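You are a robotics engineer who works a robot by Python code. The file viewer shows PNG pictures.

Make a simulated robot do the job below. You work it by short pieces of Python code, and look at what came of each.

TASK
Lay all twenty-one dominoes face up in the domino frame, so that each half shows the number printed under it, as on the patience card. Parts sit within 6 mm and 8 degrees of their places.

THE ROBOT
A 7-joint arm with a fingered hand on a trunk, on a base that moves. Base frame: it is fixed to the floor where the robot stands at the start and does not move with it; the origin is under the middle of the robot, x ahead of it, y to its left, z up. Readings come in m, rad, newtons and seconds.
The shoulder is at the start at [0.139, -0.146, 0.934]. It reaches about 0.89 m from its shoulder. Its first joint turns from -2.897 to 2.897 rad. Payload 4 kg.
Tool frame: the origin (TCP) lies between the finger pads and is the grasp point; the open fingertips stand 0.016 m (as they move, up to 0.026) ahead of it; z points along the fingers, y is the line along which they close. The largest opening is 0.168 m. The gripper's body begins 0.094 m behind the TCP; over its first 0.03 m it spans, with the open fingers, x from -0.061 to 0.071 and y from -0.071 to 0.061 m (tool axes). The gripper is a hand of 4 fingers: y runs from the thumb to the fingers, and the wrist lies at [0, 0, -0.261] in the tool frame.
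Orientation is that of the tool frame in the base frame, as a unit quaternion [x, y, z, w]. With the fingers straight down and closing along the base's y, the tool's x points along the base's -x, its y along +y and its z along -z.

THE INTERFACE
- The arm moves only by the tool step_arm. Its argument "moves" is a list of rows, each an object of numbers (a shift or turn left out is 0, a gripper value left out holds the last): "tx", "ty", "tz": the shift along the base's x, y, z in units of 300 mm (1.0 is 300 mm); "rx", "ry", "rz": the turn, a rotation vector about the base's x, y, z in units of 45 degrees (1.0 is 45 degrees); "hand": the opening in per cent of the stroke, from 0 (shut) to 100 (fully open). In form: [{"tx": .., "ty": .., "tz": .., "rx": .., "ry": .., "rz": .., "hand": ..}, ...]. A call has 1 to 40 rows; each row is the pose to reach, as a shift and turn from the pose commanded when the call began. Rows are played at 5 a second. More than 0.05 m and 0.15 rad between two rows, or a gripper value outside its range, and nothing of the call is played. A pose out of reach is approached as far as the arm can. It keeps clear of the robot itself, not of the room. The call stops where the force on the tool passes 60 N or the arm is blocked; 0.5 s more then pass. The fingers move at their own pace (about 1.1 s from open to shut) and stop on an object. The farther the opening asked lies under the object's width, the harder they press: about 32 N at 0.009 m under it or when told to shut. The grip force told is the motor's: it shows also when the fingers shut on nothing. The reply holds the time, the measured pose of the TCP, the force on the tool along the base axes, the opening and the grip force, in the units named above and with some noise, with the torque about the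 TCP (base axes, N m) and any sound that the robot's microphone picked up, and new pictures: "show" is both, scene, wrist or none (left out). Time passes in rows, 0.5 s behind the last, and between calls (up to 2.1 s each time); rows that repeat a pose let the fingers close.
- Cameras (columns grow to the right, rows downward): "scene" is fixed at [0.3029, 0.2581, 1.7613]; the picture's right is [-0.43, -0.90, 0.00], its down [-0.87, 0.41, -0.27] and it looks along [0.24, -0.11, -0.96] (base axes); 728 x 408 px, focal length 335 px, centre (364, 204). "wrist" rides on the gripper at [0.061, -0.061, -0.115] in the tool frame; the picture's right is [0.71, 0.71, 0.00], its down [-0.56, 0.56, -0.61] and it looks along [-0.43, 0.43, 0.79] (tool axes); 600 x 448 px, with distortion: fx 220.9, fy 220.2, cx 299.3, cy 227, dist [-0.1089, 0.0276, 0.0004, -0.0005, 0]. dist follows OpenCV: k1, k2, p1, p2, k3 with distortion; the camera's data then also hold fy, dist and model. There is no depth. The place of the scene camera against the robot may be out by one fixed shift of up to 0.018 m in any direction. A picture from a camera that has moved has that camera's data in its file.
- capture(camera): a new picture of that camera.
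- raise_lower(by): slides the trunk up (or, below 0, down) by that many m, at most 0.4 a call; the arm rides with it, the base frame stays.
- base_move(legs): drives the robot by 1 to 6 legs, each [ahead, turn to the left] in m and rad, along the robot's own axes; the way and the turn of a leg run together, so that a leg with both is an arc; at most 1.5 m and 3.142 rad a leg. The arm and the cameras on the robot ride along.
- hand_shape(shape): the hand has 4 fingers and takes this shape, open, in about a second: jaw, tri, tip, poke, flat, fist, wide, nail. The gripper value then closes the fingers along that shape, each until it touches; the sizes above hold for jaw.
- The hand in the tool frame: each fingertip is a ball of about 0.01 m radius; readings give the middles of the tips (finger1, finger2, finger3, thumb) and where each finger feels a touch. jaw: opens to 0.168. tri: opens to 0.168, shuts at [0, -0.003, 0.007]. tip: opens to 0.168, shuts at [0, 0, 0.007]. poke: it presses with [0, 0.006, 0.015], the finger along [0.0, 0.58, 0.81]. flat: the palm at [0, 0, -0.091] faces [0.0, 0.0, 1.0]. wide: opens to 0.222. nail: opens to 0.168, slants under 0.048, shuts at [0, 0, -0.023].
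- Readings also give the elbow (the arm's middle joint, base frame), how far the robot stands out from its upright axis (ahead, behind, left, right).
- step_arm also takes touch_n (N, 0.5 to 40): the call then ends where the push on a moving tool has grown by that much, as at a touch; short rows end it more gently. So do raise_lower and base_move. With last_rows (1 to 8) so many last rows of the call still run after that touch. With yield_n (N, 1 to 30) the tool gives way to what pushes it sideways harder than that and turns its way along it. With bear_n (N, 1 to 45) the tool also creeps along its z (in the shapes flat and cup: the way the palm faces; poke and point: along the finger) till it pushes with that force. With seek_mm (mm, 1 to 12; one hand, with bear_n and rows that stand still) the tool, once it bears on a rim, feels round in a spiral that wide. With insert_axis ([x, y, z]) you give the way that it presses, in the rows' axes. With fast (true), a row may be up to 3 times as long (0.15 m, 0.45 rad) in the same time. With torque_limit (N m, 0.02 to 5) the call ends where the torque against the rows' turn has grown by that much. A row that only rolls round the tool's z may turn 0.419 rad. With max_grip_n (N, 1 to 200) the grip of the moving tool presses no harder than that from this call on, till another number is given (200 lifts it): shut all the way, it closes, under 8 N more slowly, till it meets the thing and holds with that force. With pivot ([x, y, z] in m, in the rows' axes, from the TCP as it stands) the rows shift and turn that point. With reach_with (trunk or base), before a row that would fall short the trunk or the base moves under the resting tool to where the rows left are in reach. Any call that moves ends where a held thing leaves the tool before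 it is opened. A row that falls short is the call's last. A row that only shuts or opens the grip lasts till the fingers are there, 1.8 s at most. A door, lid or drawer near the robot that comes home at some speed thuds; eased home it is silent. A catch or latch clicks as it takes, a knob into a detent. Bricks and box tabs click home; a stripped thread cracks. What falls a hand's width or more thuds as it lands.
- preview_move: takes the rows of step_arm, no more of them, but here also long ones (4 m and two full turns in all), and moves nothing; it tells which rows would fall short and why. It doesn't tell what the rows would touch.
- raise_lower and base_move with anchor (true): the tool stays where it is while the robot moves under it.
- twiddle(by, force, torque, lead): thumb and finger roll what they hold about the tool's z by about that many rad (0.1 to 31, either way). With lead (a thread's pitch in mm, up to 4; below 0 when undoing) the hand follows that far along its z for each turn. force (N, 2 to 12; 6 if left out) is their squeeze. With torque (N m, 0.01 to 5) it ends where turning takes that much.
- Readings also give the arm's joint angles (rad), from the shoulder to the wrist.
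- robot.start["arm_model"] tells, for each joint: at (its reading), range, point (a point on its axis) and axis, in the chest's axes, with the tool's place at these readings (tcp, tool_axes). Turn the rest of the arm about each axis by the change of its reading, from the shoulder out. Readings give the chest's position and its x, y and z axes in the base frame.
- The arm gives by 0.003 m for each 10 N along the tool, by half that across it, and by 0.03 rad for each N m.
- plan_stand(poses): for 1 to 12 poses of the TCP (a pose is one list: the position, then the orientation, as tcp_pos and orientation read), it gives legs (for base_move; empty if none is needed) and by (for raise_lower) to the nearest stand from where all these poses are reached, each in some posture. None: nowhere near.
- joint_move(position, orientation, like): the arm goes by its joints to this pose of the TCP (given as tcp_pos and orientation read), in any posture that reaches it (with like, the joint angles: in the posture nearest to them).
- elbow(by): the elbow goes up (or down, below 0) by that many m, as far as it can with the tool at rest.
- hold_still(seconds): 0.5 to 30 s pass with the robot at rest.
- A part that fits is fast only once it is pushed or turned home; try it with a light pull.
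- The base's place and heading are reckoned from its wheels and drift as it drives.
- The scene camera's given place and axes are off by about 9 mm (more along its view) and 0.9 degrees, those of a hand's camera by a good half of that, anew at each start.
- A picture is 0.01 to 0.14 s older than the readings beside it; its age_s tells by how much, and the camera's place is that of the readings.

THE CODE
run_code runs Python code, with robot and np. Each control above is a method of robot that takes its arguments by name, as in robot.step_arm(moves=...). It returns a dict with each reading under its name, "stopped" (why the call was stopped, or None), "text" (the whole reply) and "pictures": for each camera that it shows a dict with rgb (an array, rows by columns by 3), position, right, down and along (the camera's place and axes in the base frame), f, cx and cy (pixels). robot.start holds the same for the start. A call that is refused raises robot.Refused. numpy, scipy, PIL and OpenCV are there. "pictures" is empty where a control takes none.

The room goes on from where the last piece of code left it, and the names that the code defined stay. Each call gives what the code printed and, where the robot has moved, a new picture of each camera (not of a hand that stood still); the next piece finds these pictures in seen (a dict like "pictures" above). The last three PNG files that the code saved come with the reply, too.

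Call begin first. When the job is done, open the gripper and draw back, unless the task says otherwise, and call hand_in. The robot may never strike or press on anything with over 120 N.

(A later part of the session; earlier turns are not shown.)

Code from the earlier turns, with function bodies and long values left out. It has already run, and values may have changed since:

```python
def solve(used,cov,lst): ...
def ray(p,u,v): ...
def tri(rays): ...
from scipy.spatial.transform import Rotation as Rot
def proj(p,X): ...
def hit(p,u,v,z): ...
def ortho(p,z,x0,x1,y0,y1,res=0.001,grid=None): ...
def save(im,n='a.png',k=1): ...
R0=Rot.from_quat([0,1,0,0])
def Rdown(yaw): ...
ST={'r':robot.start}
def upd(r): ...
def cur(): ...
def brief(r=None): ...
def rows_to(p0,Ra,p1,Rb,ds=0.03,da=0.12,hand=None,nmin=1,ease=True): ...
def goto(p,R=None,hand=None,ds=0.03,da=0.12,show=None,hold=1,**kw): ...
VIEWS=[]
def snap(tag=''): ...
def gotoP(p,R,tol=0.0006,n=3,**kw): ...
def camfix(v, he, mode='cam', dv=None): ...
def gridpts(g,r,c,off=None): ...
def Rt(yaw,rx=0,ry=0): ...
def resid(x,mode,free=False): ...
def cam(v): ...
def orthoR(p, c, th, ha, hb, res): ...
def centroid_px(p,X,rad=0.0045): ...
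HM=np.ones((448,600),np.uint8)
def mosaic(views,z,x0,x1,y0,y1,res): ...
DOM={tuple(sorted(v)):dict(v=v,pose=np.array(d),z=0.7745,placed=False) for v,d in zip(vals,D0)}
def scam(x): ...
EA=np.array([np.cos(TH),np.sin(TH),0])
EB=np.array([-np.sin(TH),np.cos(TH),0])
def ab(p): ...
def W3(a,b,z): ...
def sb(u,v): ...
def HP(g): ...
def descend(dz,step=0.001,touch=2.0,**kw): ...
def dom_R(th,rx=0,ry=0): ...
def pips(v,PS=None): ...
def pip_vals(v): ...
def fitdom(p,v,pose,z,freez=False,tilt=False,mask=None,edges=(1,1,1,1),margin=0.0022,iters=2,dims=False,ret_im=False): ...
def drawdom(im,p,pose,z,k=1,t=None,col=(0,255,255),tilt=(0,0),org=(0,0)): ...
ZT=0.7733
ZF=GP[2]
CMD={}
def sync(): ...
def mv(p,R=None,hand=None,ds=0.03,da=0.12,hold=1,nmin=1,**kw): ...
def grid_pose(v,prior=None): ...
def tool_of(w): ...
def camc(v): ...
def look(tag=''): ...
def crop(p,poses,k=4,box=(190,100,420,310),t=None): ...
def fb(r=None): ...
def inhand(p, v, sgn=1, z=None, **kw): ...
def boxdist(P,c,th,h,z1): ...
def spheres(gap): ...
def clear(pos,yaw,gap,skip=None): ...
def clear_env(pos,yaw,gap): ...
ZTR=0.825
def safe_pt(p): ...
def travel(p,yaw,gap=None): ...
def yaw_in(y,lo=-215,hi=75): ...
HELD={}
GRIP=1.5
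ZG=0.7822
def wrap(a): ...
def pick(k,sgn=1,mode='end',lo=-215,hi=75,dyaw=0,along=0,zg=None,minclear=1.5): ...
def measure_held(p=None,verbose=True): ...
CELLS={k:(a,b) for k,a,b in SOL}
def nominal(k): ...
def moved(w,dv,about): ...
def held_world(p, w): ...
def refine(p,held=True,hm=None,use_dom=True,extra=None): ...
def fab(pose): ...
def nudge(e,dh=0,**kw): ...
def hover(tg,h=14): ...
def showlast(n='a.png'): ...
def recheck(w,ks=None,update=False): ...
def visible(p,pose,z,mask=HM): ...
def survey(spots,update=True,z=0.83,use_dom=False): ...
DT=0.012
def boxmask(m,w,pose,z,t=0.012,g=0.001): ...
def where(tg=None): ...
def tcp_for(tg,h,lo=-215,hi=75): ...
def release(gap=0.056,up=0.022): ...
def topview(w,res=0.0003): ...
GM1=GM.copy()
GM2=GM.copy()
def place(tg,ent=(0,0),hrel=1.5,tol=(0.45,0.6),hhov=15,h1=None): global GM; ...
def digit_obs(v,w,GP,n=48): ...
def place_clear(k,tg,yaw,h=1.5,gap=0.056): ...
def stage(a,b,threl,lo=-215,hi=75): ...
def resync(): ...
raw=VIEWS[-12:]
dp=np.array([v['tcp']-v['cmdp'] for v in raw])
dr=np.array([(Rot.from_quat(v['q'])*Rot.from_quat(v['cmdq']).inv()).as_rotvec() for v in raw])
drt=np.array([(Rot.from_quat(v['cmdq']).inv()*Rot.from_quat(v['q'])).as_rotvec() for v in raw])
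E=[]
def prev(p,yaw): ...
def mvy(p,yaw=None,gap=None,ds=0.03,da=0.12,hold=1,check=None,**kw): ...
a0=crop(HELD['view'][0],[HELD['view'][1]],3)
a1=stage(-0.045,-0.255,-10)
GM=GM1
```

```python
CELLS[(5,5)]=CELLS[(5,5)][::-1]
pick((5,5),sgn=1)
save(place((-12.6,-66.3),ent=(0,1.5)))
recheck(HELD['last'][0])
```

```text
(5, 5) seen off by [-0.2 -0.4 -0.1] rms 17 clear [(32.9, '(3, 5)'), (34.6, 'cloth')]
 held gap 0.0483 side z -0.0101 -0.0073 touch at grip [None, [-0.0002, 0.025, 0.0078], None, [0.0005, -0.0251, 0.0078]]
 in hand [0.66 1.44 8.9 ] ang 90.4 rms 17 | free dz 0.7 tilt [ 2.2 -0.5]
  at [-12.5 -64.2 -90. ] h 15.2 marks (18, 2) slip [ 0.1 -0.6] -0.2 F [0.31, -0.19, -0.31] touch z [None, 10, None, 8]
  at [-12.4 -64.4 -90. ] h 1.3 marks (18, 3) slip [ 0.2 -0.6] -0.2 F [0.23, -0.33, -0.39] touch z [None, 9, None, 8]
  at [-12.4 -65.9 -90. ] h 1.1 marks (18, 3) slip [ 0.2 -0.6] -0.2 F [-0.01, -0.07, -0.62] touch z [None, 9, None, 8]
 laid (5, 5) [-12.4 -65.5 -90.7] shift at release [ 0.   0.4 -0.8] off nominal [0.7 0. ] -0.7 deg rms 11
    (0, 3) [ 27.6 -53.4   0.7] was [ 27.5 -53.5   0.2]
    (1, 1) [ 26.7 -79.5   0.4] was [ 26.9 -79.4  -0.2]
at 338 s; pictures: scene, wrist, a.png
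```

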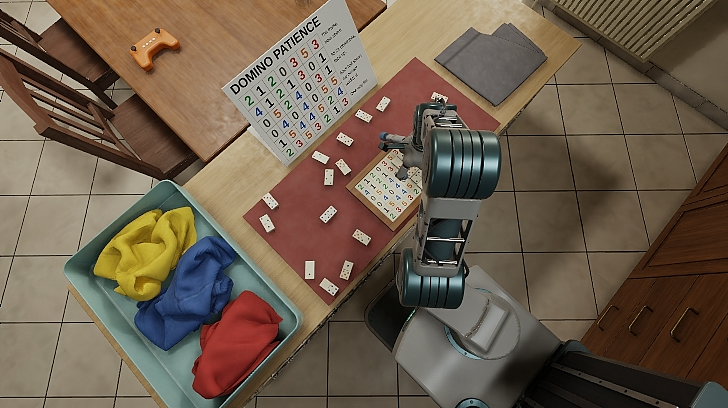

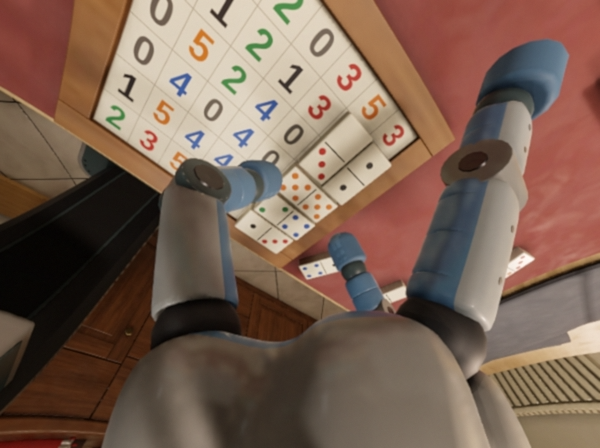

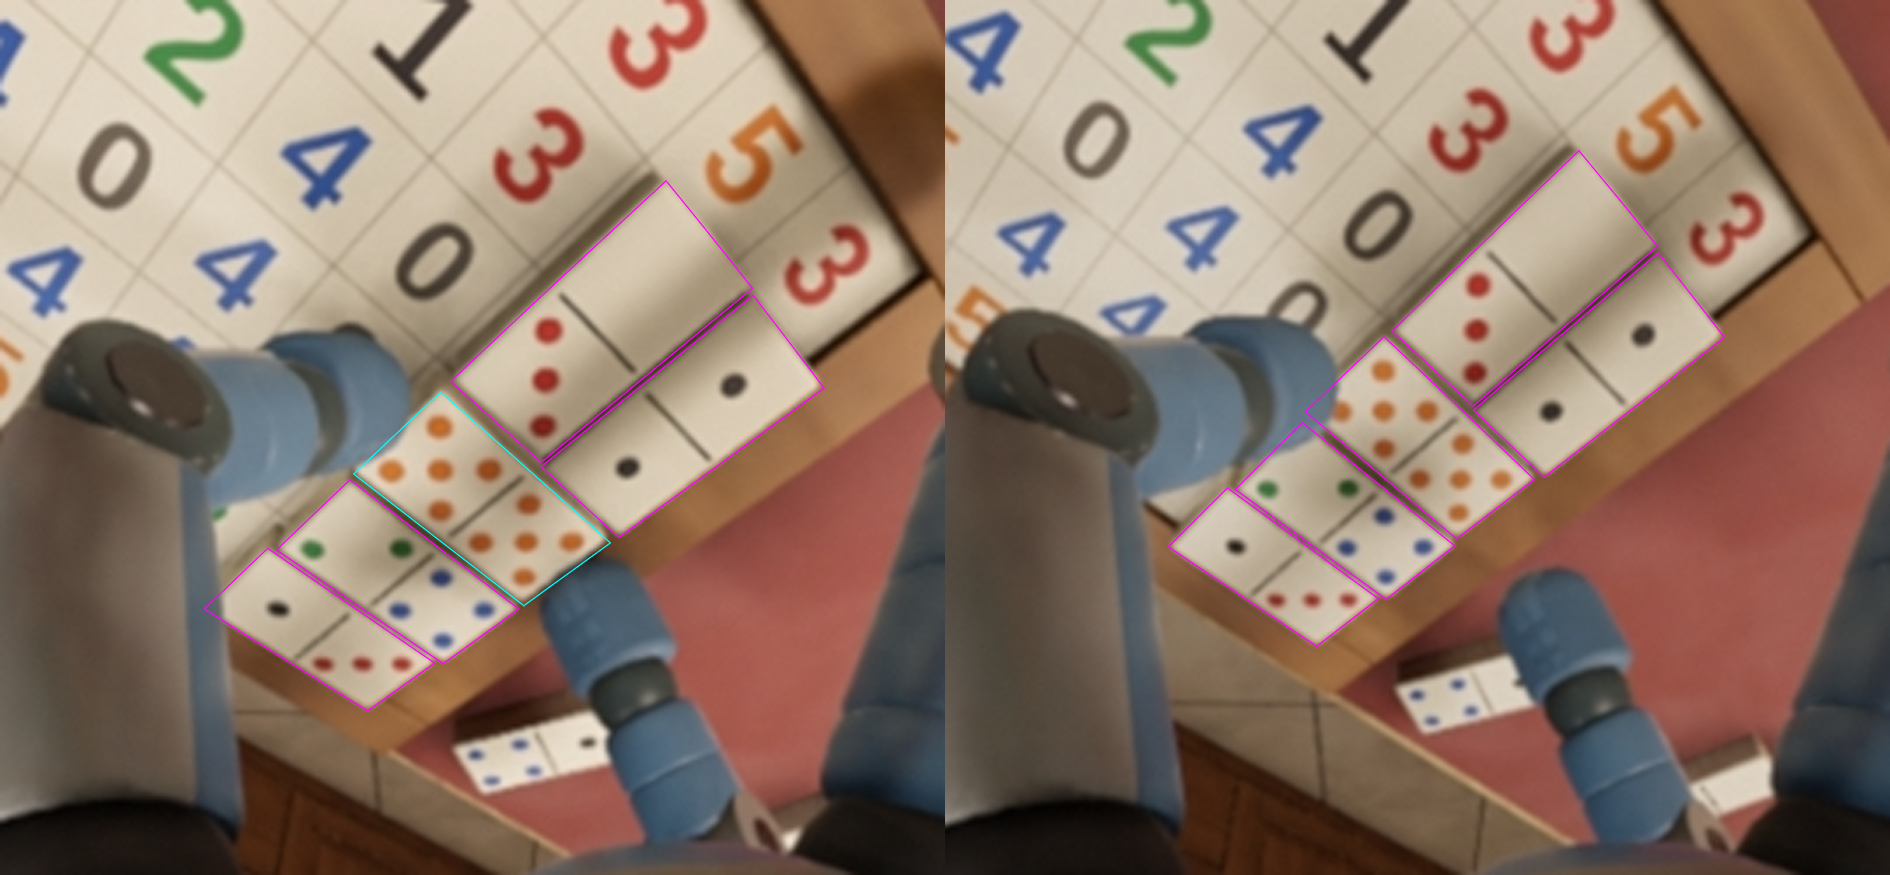

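```python
def measure_held(p=None,verbose=True):
    k=HELD['k'];d=DOM[k];p=p or look();R=Rot.from_quat(p['cmdq']);w=camc(p)
    if 'X' in HELD and HELD.get('Xk')==(k,tuple(HELD['c'])): X0,a0=HELD['X'],HELD['ang']
    else:
        X0=Rdown(HELD['y']).inv().apply(np.array([*d['pose'][:2],d['z']])-HELD['c']);a0=d['pose'][2]-np.radians(HELD['y'])
    yaw=(R*R0.inv()).as_euler('xyz')[2];c=p['cmdp']+R.apply(X0)
    ed=(0,0,1,1) if HELD['mode']=='end' else (1,1,1,1)
    mk=GM1 if HELD['mode']=='end' else GM2
    f=fitdom(w,d['v'],[c[0],c[1],yaw+a0],p['cmdp'][2]-HELD['zt'],edges=ed,mask=mk)
    X=R.inv().apply(np.array([*f['pose'][:2],f['z']])-p['cmdp']);ang=wrap(f['pose'][2]-yaw)
    HELD.update(X=X,ang=ang,Xk=(k,tuple(HELD['c'])),view=(w,f))
    if verbose:
        f2=fitdom(w,d['v'],f['pose'],f['z'],edges=ed,mask=mk,freez=True,tilt=True,iters=1)
        print(' in hand',(X*1000).round(2),'ang %.1f'%np.degrees(ang),'rms %.0f'%f['rms'],'| free dz %.1f'%((f2['z']-f['z'])*1000),'tilt',np.degrees(f2['tilt']).round(1))
    return p
def where(tg=None):
    p=look();X0,a0=HELD['X'].copy(),HELD['ang']
    measure_held(p,False);dX=(HELD['X']-X0)[:2]*1000;da=np.degrees(HELD['ang']-a0)
    if sum(HELD['k'])<2: HELD['X'],HELD['ang']=X0+(HELD['X']-X0)*[0,1,0]*(abs(dX[1])<1.5),a0
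    elif np.abs(dX).max()<1.0 and abs(da)<1.5: HELD['X'],HELD['ang']=X0+(HELD['X']-X0)*[0.5,1,0],a0
    else: print('  (moved in the hand)')
    w=refine(p);pose,z=held_world(p,w);q=fab(pose);h=(z-DT-ZF)*1000
    HELD['last']=(w,dict(pose=pose,z=z));t=ST['r'].get('touch')
    tt=None if not t else [None if x is None else round(x[2]*1000) for x in t]
    print('  at',q.round(1),'h %.1f'%h,'marks',w['nd'],'slip',dX.round(1),round(da,1),'F',ST['r'].get('mean force'),'touch z',tt)
    if tg is not None:
        e=np.array(tg)-q;e[2]=(e[2]+180)%360-180;return e,h
def restage(k,a,b,threl,sgn=1,**kw):
    global GM
    GM=GM2
    if CMD['p'][2]<ZTR-0.002: mvy([*CMD['p'][:2],ZTR],ds=0.012,hold=0)
    mvy(CMD['p'],gap=0.034,hold=3)
    pick(k,sgn=sgn,mode='side',**kw);a0=crop(HELD['view'][0],[HELD['view'][1]],3)
    a1=stage(a,b,threl);GM=GM1;return np.hstack([a0,a1])
save(restage((3,5),0.085,-0.25,0,hi=85))
```

```text
(3, 5) seen off by [-0.4 -0.1 -0.1] rms 11 clear [(47.2, 'cloth'), (66.8, '(2, 3)')]
 held gap 0.0227 side z -0.0081 -0.008 touch at grip [None, [0.0004, 0.0135, 0.0066], None, [0.0006, -0.0119, 0.0082]]
 in hand [0.43 0.92 8.9 ] ang 0.4 rms 17 | free dz -0.5 tilt [-1.9 -1.3]
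 staged (3, 5) [ 8.56e+01 -2.50e+02 -2.00e-01] touch False clear (5.7, '(0, 0)')
at 363 s; pictures: scene, wrist, a.png
```

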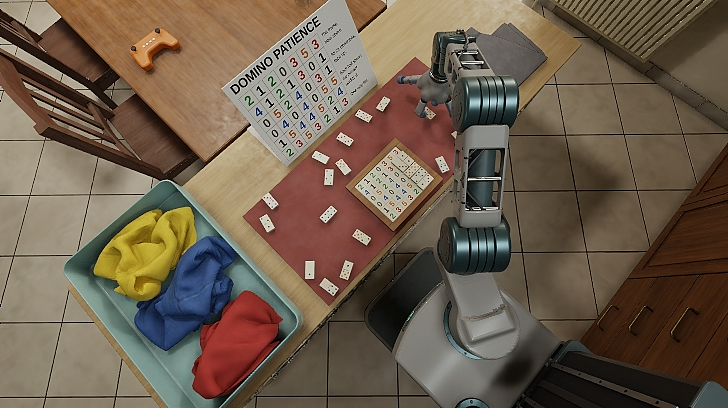

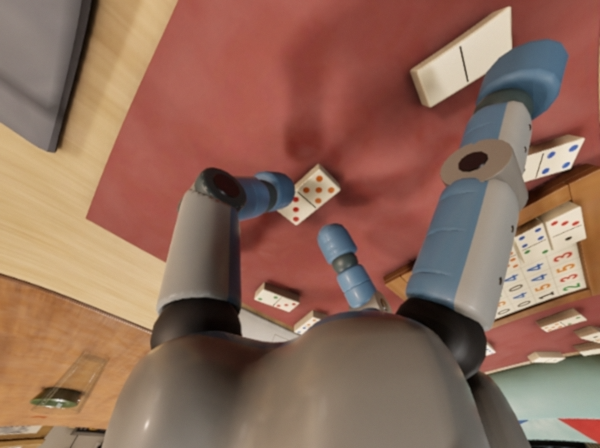

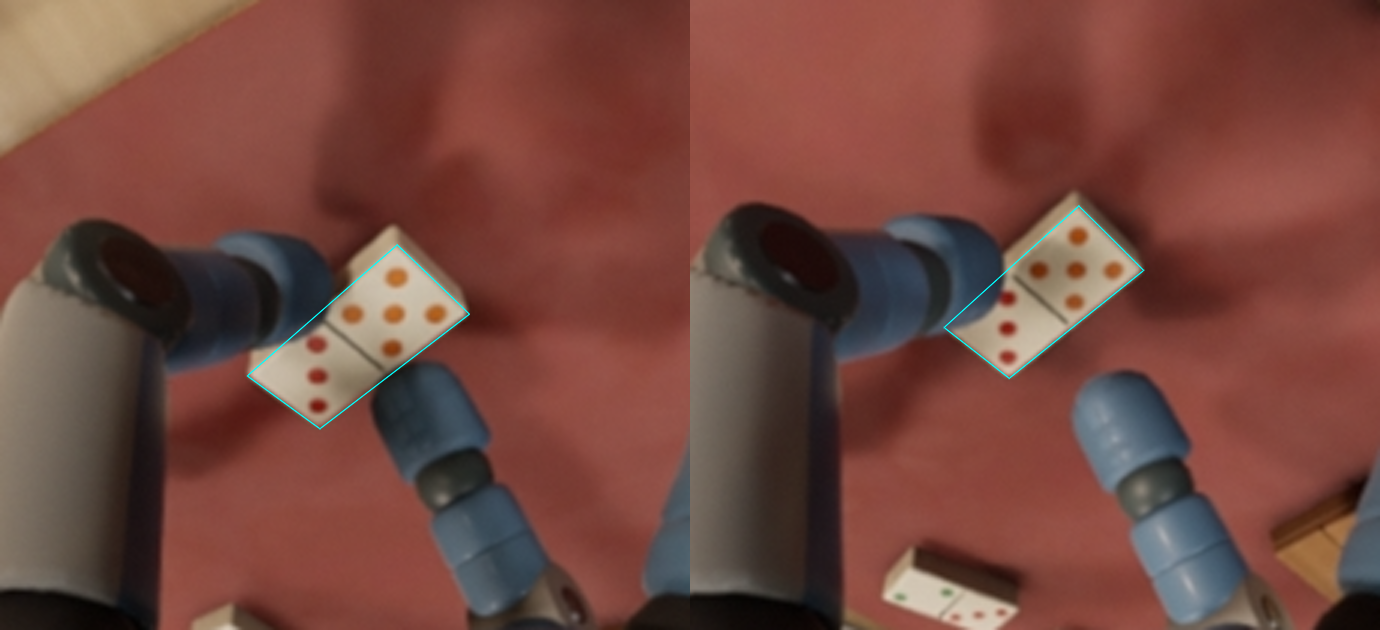

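```python
np.set_printoptions(suppress=True)
pick((3,5),sgn=1)
save(place((65.4,-66.0),ent=(1.6,1.0),h1=4.5))
recheck(HELD['last'][0])
```

```text
(3, 5) seen off by [ 0.6 -0.7  0.1] rms 11 clear [(12.1, 'frame'), (35.6, 'cloth')]
 held gap 0.0484 side z -0.0094 -0.0103 touch at grip [None, [-0.0002, 0.0259, 0.0076], None, [0.0004, -0.0247, 0.0067]]
 in hand [-0.77  1.15  8.9 ] ang 90.1 rms 14 | free dz 1.5 tilt [ 0.6 -1.5]
  at [ 66.9 -64.9 -90.2] h 14.9 marks (14, 0) slip [-0. -0.] -0.2 F [0.37, -0.38, -0.2] touch z [None, 7, None, 7]
  at [ 67.4 -65.  -90.2] h 4.2 marks (14, 1) slip [ 0. -0.] -0.0 F [0.02, 0.04, -0.24] touch z [None, 8, None, 7]
  at [ 65.8 -66.5 -89.7] h 4.9 marks (14, 1) slip [-0.  0.] -0.1 F [0.07, 0.22, 0.2] touch z [None, 9, None, 7]
  at [ 65.3 -65.8 -89.7] h 1.9 marks (14, 1) slip [0. 0.] -0.1 F [-0.35, 0.38, -0.26] touch z [None, 8, None, 7]
 laid (3, 5) [ 65.5 -65.1 -90.2] shift at release [ 0.2  0.7 -0.5] off nominal [-0.   0.5] -0.2 deg rms 13
    (1, 1) [ 26.7 -79.4   0.5] was [ 26.9 -79.4  -0.2]
at 386 s; pictures: scene, wrist, a.png
```

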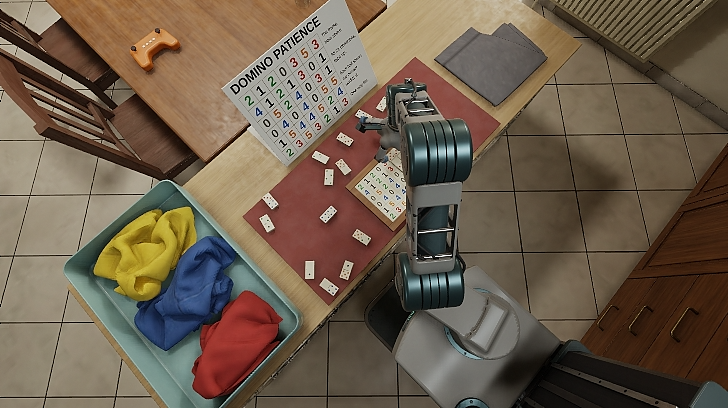

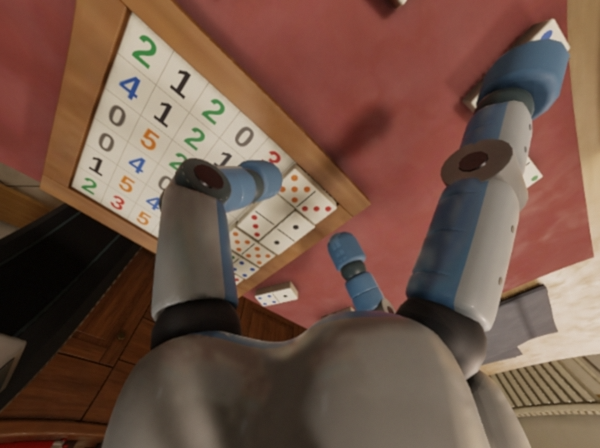

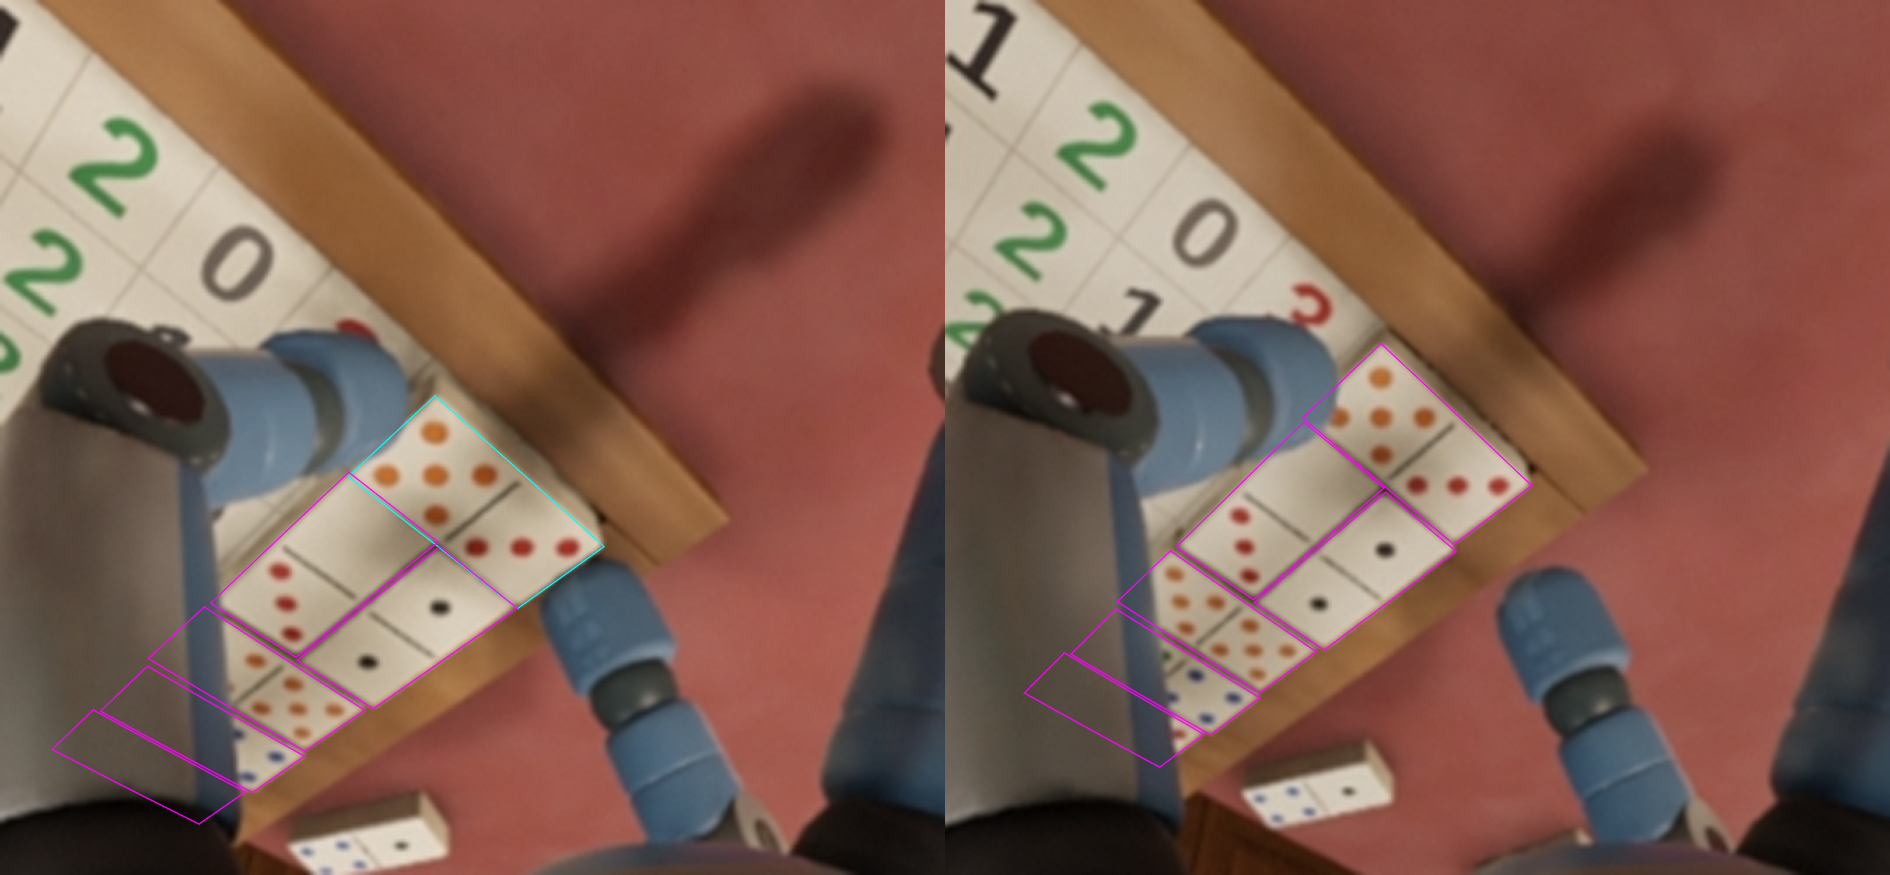

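```python
save(restage((1,2),0.13,0.275,0),'b.png')
pick((1,2),sgn=1)
save(place((65.9,66.3),ent=(-1.5,-1.5)))
```

```text
(1, 2) seen off by [1.2 1.2 0.1] rms 9 clear [(18.7, '(3, 4)'), (25.6, 'tray')]
 held gap 0.0232 side z -0.0086 -0.0081 touch at grip [None, [-0.0009, 0.013, 0.0086], None, [0.0004, -0.0111, 0.0078]]
 in hand [0.06 1.03 8.9 ] ang -0.9 rms 15 | free dz 3.3 tilt [1.6 2.2]
 staged (1, 2) [130.7 273.9   0.6] touch False clear (7.6, '(3, 4)')
(1, 2) seen off by [ 0.3  0.4 -0.1] rms 12 clear [(12.1, '(2, 2)'), (21.9, '(3, 4)')]
 held gap 0.0465 side z -0.0104 -0.0099 touch at grip [None, [0.0001, 0.025, 0.0079], None, [-0.0003, -0.0245, 0.0091]]
 in hand [-0.22  0.91  8.9 ] ang 89.9 rms 12 | free dz -1.2 tilt [ 2.5 -2.9]
  at [65.2 64.7 90. ] h 15.5 marks (18, 1) slip [0.2 0. ] -0.1 F [-0.13, -0.49, -0.6] touch z [None, 9, None, 9]
  at [63.6 64.7 90. ] h 15.1 marks (18, 1) slip [ 0.1 -0. ] -0.1 F [-0.31, 0.01, -0.36] touch z [None, 10, None, 9]
  at [64.7 64.7 90. ] h 15.0 marks (19, 1) slip [0. 0.] -0.1 F [-0.07, -0.13, -0.43] touch z [None, 9, None, 10]
  at [64.9 64.7 90. ] h 1.3 marks (15, 1) slip [ 0. -0.] 0.0 F [0.21, -0.36, -0.07] touch z [None, 9, None, 9]
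  at [64.9 66.2 90. ] h 1.2 marks (15, 1) slip [-0. -0.] -0.0 F [0.54, -0.56, 0.21] touch z [None, 9, None, 9]
  at [66.4 66.2 90. ] h 1.9 marks (15, 1) slip [0. 0.] -0.0 F [-0.16, -0.03, -0.03] touch z [None, 8, None, 8]
  at [66.4 66.1 90. ] h 1.9 marks (15, 1) slip [ 0. -0.] -0.1 F [-0.1, 0.1, -0.35] touch z [None, 9, None, 8]
  at [65.  66.2 90. ] h 1.7 marks (15, 1) slip [-0. -0.] -0.0 F [-0.54, -0.15, -0.46] touch z [None, 8, None, 9]
 laid (1, 2) [65.2 66.6 90.5] shift at release [0.1 0.4 0.5] off nominal [-0.4  1.1] 0.5 deg rms 15
at 441 s; pictures: scene, wrist, b.png, a.png
```

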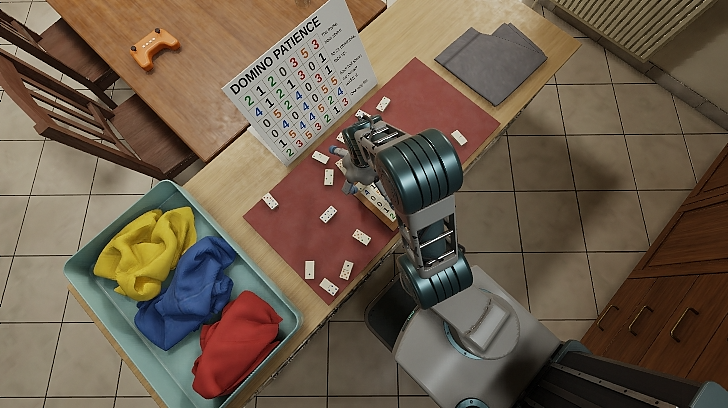

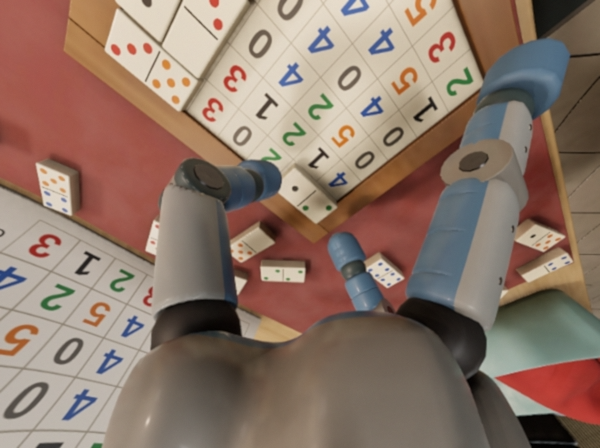

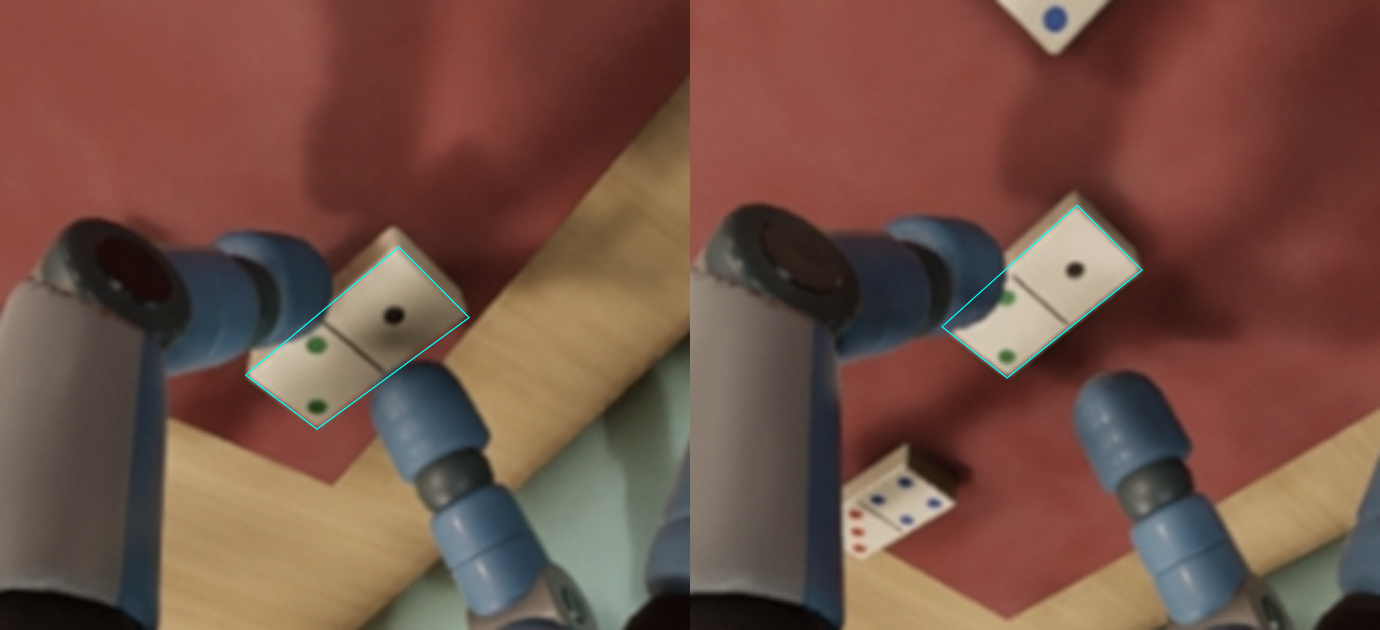

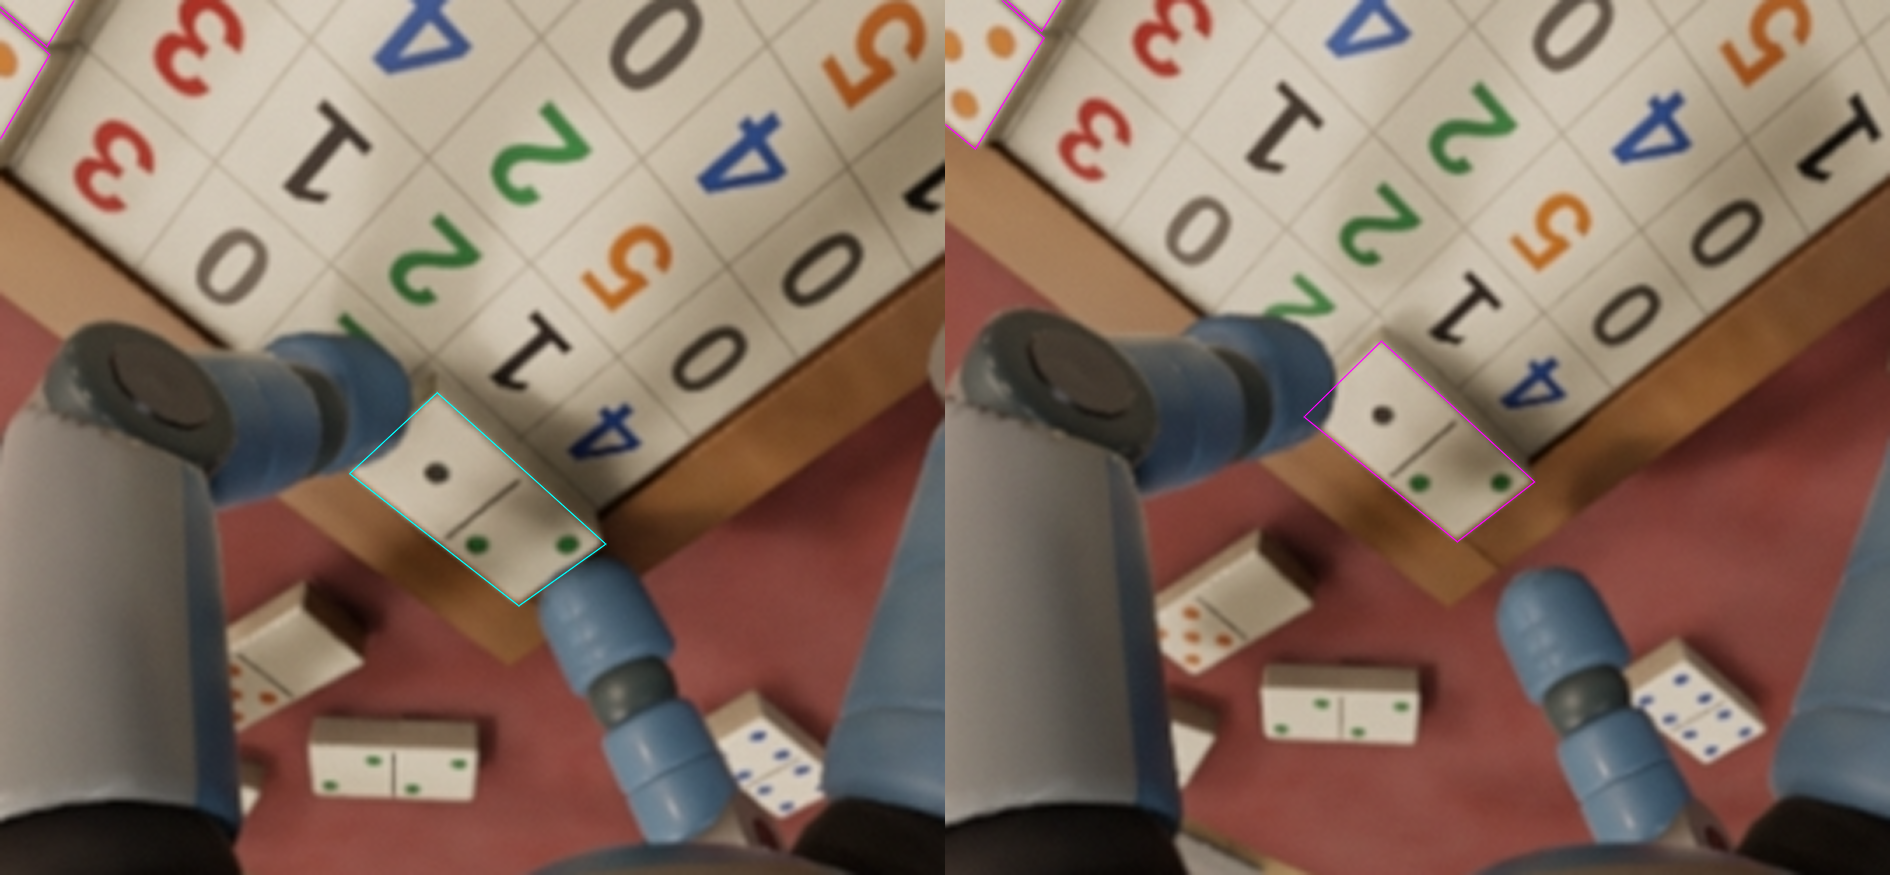

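```python
def options(k):
    d=DOM[k];y=np.degrees(d['pose'][2]);c=np.array([*d['pose'][:2],0.7822])
    print(k,fab(d['pose']).round(0),'end',clear(c,y-90,0.058,k)[:2],' | side',clear(c,y,0.034,k)[:2])
for k,d in DOM.items():
    if not d['placed']: options(k)
```

```text
(2, 3) [ 209. -175.  -78.] end [(-14.0, 'card'), (6.4, '(4, 5)')]  | side [(25.3, 'card'), (28.0, '(4, 5)')]
(4, 5) [ 224. -100.   13.] end [(5.4, '(3, 3)'), (7.2, 'card')]  | side [(-14.0, 'card'), (11.6, 'frame')]
(0, 0) [ -46. -253.   -9.] end [(9.9, '(1, 4)'), (15.2, 'frame')]  | side [(36.9, '(1, 4)'), (80.0, 'frame')]
(3, 3) [210.  -0.  11.] end [(5.5, '(2, 2)'), (5.5, '(4, 5)')]  | side [(-14.0, 'card'), (3.0, 'frame')]
(0, 2) [222.  96.  16.] end [(0.9, '(0, 5)'), (9.4, 'card')]  | side [(-14.0, 'card'), (6.3, 'frame')]
(0, 5) [149.  70.  -9.] end [(-1.0, 'frame'), (7.9, '(0, 2)')]  | side [(-0.7, '(2, 2)'), (3.0, 'frame')]
(3, 4) [229. 299.  -7.] end [(11.6, 'tray'), (53.8, 'card')]  | side [(73.3, '(4, 4)'), (75.8, 'tray')]
(2, 2) [157. 124. -49.] end [(-6.0, '(1, 2)'), (3.0, 'frame')]  | side [(4.9, '(4, 4)'), (7.9, '(0, 5)')]
(1, 4) [ -65. -147.  -24.] end [(-5.9, '(5, 5)'), (0.3, '(2, 4)')]  | side [(-2.3, 'frame'), (8.9, '(2, 4)')]
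(4, 4) [ 75. 207. -88.] end [(5.1, '(2, 5)'), (35.9, 'frame')]  | side [(-5.8, '(1, 2)'), (3.0, 'frame')]
(2, 5) [-44. 187.   9.] end [(3.0, 'frame'), (8.0, '(1, 5)')]  | side [(4.9, '(4, 4)'), (27.1, 'frame')]
(0, 1) [ -2. 356. -43.] end [(-22.8, 'tray'), (4.9, '(1, 5)')]  | side [(-6.6, 'tray'), (16.0, '(0, 4)')]
(1, 5) [-78. 285. -65.] end [(3.2, '(0, 4)'), (8.7, '(0, 1)')]  | side [(4.9, '(2, 5)'), (32.0, '(0, 4)')]
(0, 4) [-75. 351.   9.] end [(-14.0, 'tray'), (0.8, '(0, 1)')]  | side [(2.0, '(1, 5)'), (19.2, '(0, 1)')]
at 441 s; pictures: none, as the robot has not moved
```

```python
def slide(k,da,db,along=0,lat=0,sgn=1,dyaw=0,turn=0,gap=0.033,minclear=1.5):
    d=DOM[k]
    def target():
        th=d['pose'][2];y=yaw_in(np.degrees(th)+(0 if sgn==1 else 180)+dyaw,-215,75)
        return np.array([*d['pose'][:2],ZG])+along*np.array([np.cos(th),np.sin(th),0])+lat*np.array([-np.sin(th),np.cos(th),0]),y
    c,y=target();cl=clear(c,y,gap,k);print(cl);assert cl[0][0]>minclear
    for t in np.linspace(0,1,8):
        c2=clear(c+t*(da*EA+db*EB),y+turn*t,gap,k);assert c2[0][0]>minclear,(t,c2)
    travel(c,y,gap);mvy([*c[:2],ZG+0.02],hold=2)
    p=look();f=fitdom(p,d['v'],d['pose'],d['z'],mask=GM2,iters=3);e=(f['pose']-d['pose'])*[1000,1000,57.3];print('seen off by',e.round(1))
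    assert np.abs(e[:2]).max()<4 and abs(e[2])<5
    a0=crop(p,[f],3)
    d['pose']=f['pose'];c,y=target();mvy([*c[:2],ZG+0.012],y,hold=0)
    r=mvy(c,ds=0.003,hold=2,touch_n=2);assert not r['stopped'] and not r.get('touch'),r['text']
    r=mvy(c,gap=0.015,hold=8,max_grip_n=GRIP);print(r['finger_gap'],r.get('touch'))
    c1=c+da*EA+db*EB
    r=mvy(c1+[0,0,0.0007],y+turn,ds=0.006,da=0.04,hold=2);print(r['finger_gap'],r.get('touch'))
    mvy(c1,gap=gap,hold=3);mvy(c1+[0,0,0.022],ds=0.005,hold=2)
    rel=Rot.from_euler('z',turn,degrees=True).apply([*(d['pose'][:2]-c[:2]),0])
    pose=np.array([*(c1+rel)[:2],d['pose'][2]+np.radians(turn)])
    p=look();f=fitdom(p,d['v'],pose,ZT,mask=GM2,iters=4);d['pose']=f['pose'];print('now',fab(f['pose']).round(1),'expected',fab(pose).round(1),'rms %.0f'%f['rms'])
    return np.hstack([a0,crop(p,[f],3)])
save(slide((1,4),0.115,-0.11,along=0.009,lat=-0.0012,turn=24))
options((1,4))
```

```text
[(1.0, 'frame'), (12.7, '(2, 4)'), (17.3, '(5, 5)')]
Traceback (most recent call last):
  File "code52", line 24, in <module>
    save(slide((1,4),0.115,-0.11,along=0.009,lat=-0.0012,turn=24))
         ~~~~~^^^^^^^^^^^^^^^^^^^^^^^^^^^^^^^^^^^^^^^^^^^^^^^^^^^
  File "code52", line 7, in slide
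    c,y=target();cl=clear(c,y,gap,k);print(cl);assert cl[0][0]>minclear
                                                      ^^^^^^^^^^^^^^^^^
AssertionError
at 441 s; pictures: none, as the robot has not moved
```

```python
save(slide((1,4),0.115,-0.11,along=0.0135,lat=-0.0015,turn=24))
options((1,4))
```

```text
[(2.6, 'frame'), (14.4, '(2, 4)'), (17.2, '(5, 5)')]
seen off by [-0.4  0.3  0.4]
0.0212 [None, [0.0004, 0.0132, 0.0078], None, [-0.0001, -0.0122, 0.0082]]
0.021 [None, [0.0, 0.0128, 0.0092], None, [0.0004, -0.0113, 0.0084]]
now [  47.2 -261.9    0. ] expected [  48.2 -261.8    0.6] rms 15
(1, 4) [  47. -262.    0.] end [(15.5, '(0, 0)'), (20.6, 'frame')]  | side [(4.9, '(0, 0)'), (58.4, '(2, 3)')]
at 459 s; pictures: scene, wrist, a.png
```

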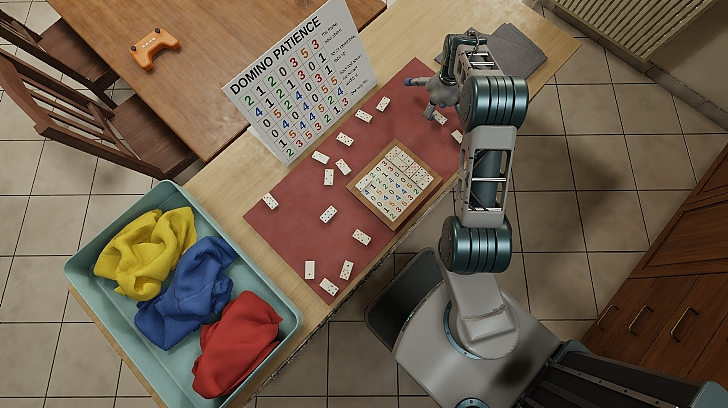

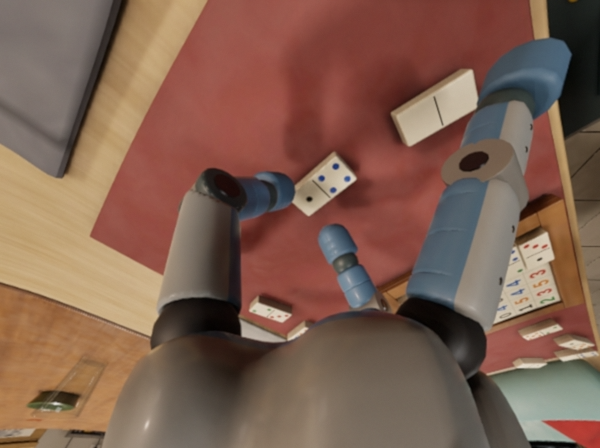

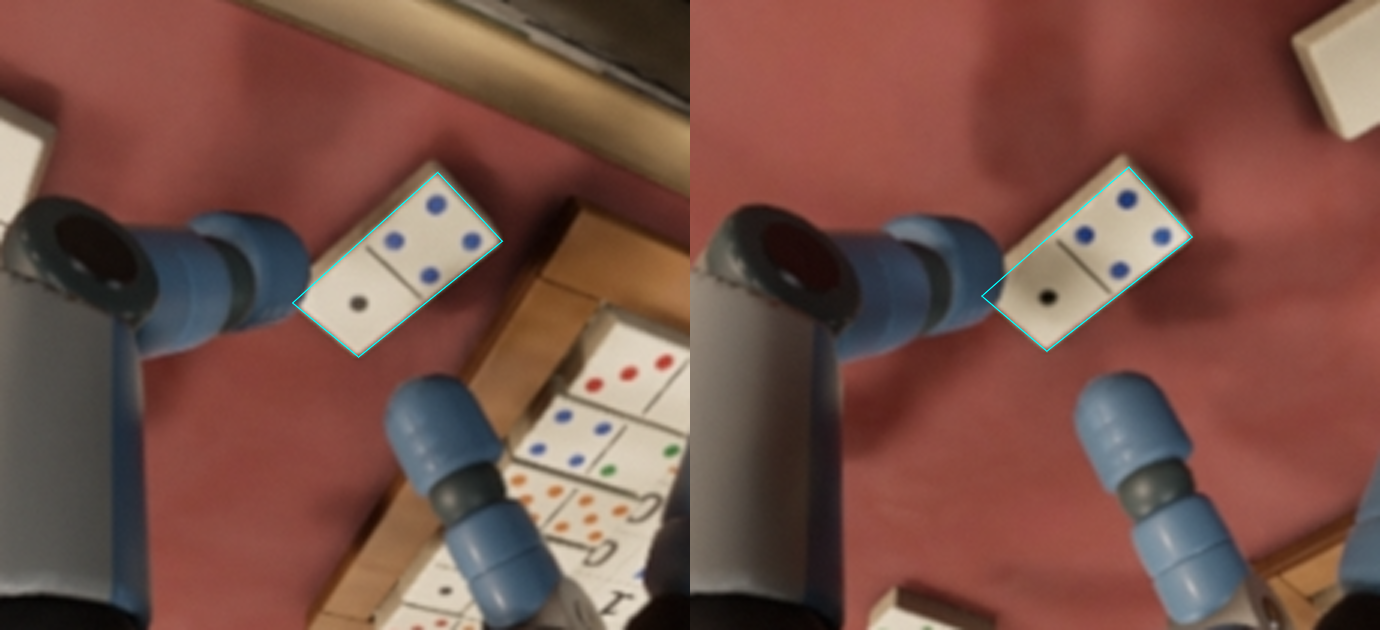

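```python
pick((1,4),sgn=1)
save(place((39.8,66.3),ent=(-2,-1.5),tol=(0.6,0.7)))
recheck(HELD['last'][0],ks=[(1,2)],update=True)
```

```text
(1, 4) seen off by [ 1.  -0.5 -0.3] rms 10 clear [(15.1, '(0, 0)'), (20.6, 'frame')]
 held gap 0.0468 side z -0.0095 -0.0073 touch at grip [None, [-0.0001, 0.0255, 0.0092], None, [0.0006, -0.0248, 0.0085]]
 in hand [-0.07  0.63  8.9 ] ang 90.2 rms 14 | free dz 0.1 tilt [ 0.2 -1.3]
  at [ 38.   65.6 -89.8] h 14.7 marks (12, 1) slip [ 0.1 -0.2] 0.6 F [0.07, 0.18, -0.51] touch z [None, 9, None, 8]
  at [ 37.3  65.  -90.3] h 15.4 marks (12, 1) slip [0. 0.] 0.5 F [-0.2, -0.06, -0.01] touch z [None, 9, None, 7]
  at [ 38.4  64.9 -90.2] h 1.1 marks (12, 0) slip [-0. -0.] 0.3 F [-0.27, -0.19, -0.06] touch z [None, 10, None, 8]
  at [ 39.6  65.9 -89.7] h 1.5 marks (12, 0) slip [-0.  0.] 0.4 F [0.16, 0.15, -0.03] touch z [None, 9, None, 8]
 laid (1, 4) [ 39.4  65.6 -90.3] shift at release [-0.1 -0.2 -0.5] off nominal [0.1 0. ] -0.3 deg rms 12
at 481 s; pictures: scene, wrist, a.png
```

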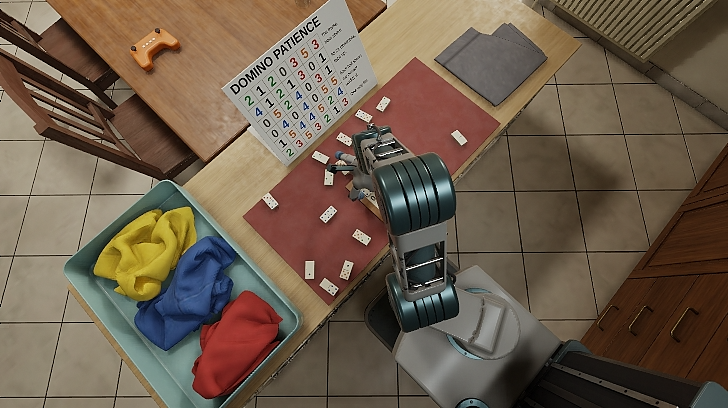

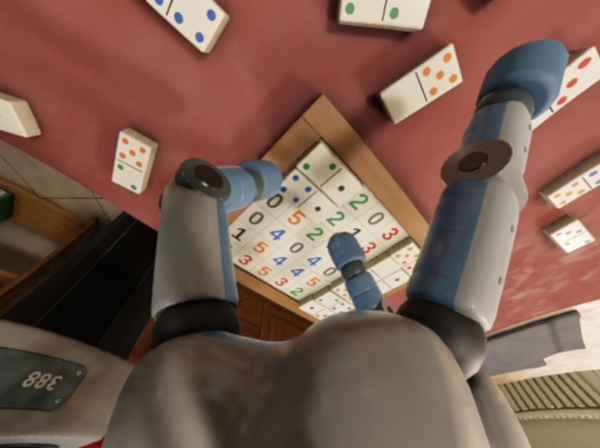

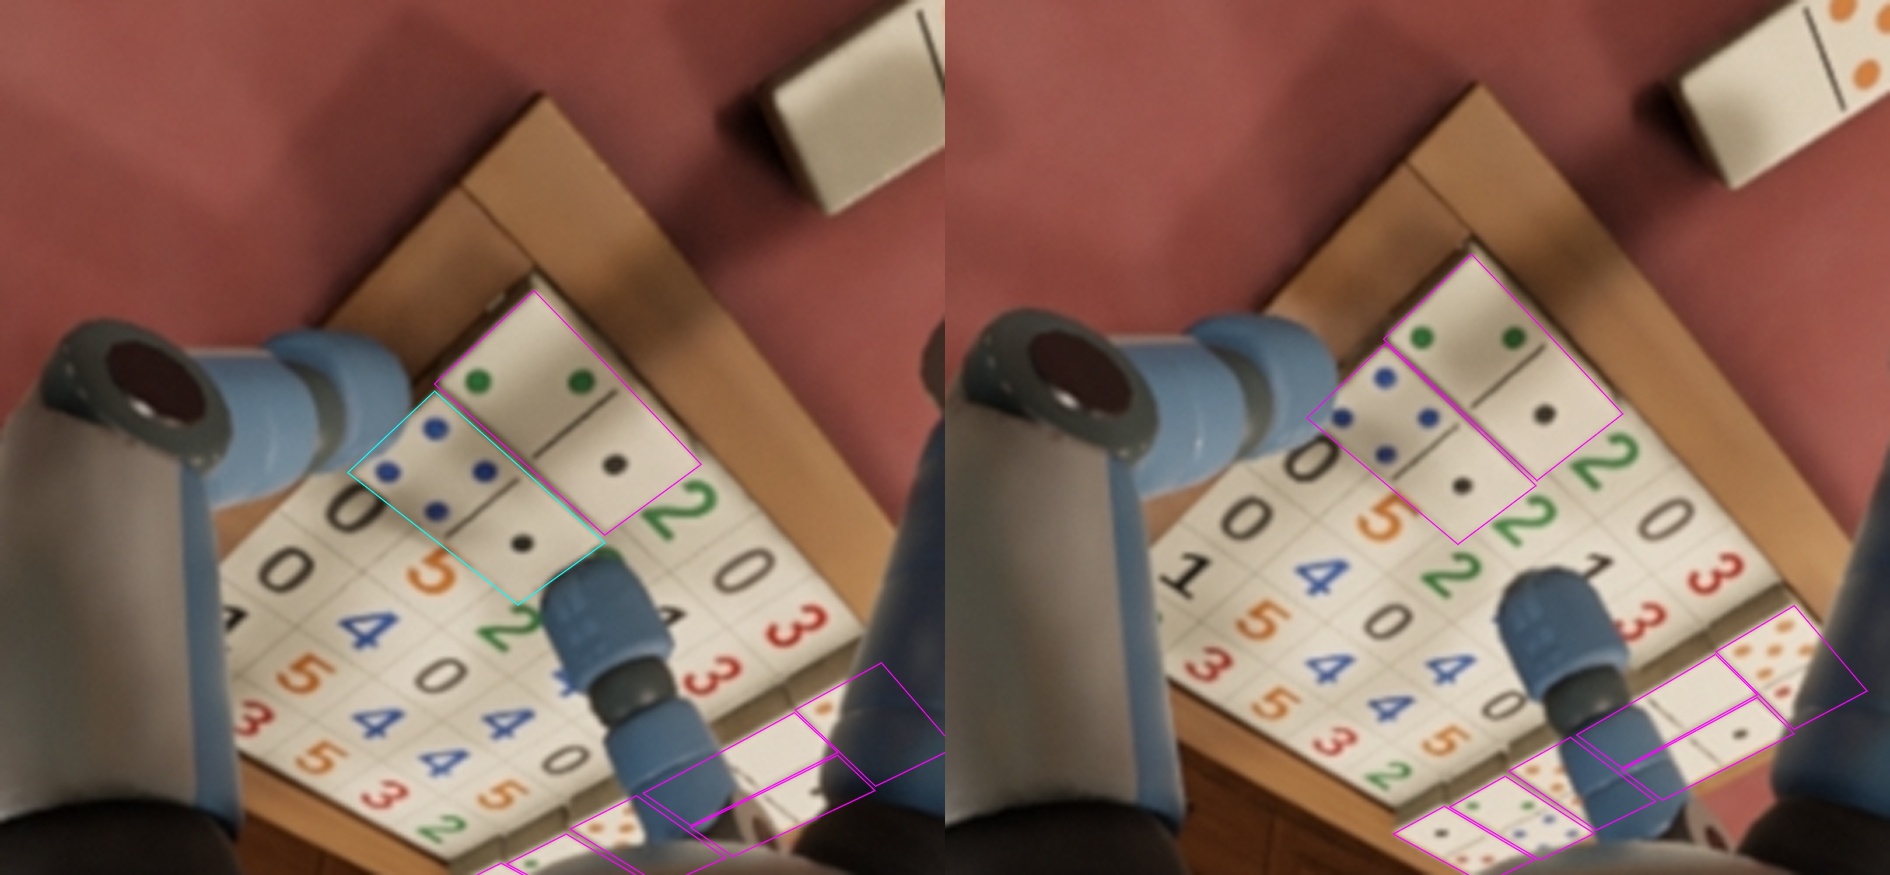

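```python
def pick(k,sgn=1,mode='end',lo=-215,hi=75,dyaw=0,along=0,zg=None,minclear=1.5,gap=None):
    d=DOM[k];zg=(zg or ZG)+d['z']-ZT;gap=gap or(0.058 if mode=='end' else 0.034)
    def target():
        th=d['pose'][2]
        y=yaw_in(np.degrees(th)+(-90 if mode=='end' else 0)+(0 if sgn==1 else 180)+dyaw,lo,hi)
        R=Rdown(y);c=np.array([*d['pose'][:2],zg])+along*np.array([np.cos(th),np.sin(th),0])-R.apply([0,0.0005,0])
        return c,y
    c,y=target();cl=clear(c,y,gap,k);assert cl[0][0]>minclear,cl
    travel(c,y,gap);mvy([*c[:2],zg+0.02],hold=2)
    p=look();f=fitdom(p,d['v'],d['pose'],d['z'],mask=GM1 if mode=='end' else GM2,edges=(1,1,1,1),iters=3)
    e=(f['pose']-d['pose'])*[1000,1000,57.3]
    print(k,'seen off by',e.round(1),'rms %.0f'%f['rms'],'clear',cl[:2])
    HELD['pre']=(p,f)
    assert np.abs(e[:2]).max()<4 and abs(e[2])<5
    d['pose']=f['pose'];c,y=target()
    mvy([*c[:2],zg+0.012],y,hold=0)
    r=mvy(c,ds=0.003,hold=2,touch_n=2)
    assert not r['stopped'] and not r.get('touch'),r['text']
    r=mvy(c,gap=0.040 if mode=='end' else 0.015,hold=8,max_grip_n=GRIP)
    t0=r.get('touch')
    r=mvy(c+[0,0,0.02],ds=0.005,hold=2)
    t=r.get('touch');print(' held gap',r['finger_gap'],'side z',r['fingertips'][0][2],r['fingertips'][2][2],'touch at grip',t0)
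    assert t and t[1] and t[3],r['text']
    HELD.update(k=k,sgn=sgn,mode=mode,zt=zg-d['z'],c=c,y=y)
    return measure_held()
pick((0,5),sgn=1,gap=0.055,along=0.001,minclear=0.5)
save(place((14.0,66.3),ent=(-2,-1.5),tol=(0.6,0.7)))
```

```text
Traceback (most recent call last):
  File "code55", line 27, in <module>
    pick((0,5),sgn=1,gap=0.055,along=0.001,minclear=0.5)
    ~~~~^^^^^^^^^^^^^^^^^^^^^^^^^^^^^^^^^^^^^^^^^^^^^^^^
  File "code55", line 9, in pick
    c,y=target();cl=clear(c,y,gap,k);assert cl[0][0]>minclear,cl
                                            ^^^^^^^^^^^^^^^^^
AssertionError: [(0.3, 'frame'), (8.3, '(0, 2)'), (13.9, '(1, 2)')]
at 481 s; pictures: none, as the robot has not moved
```

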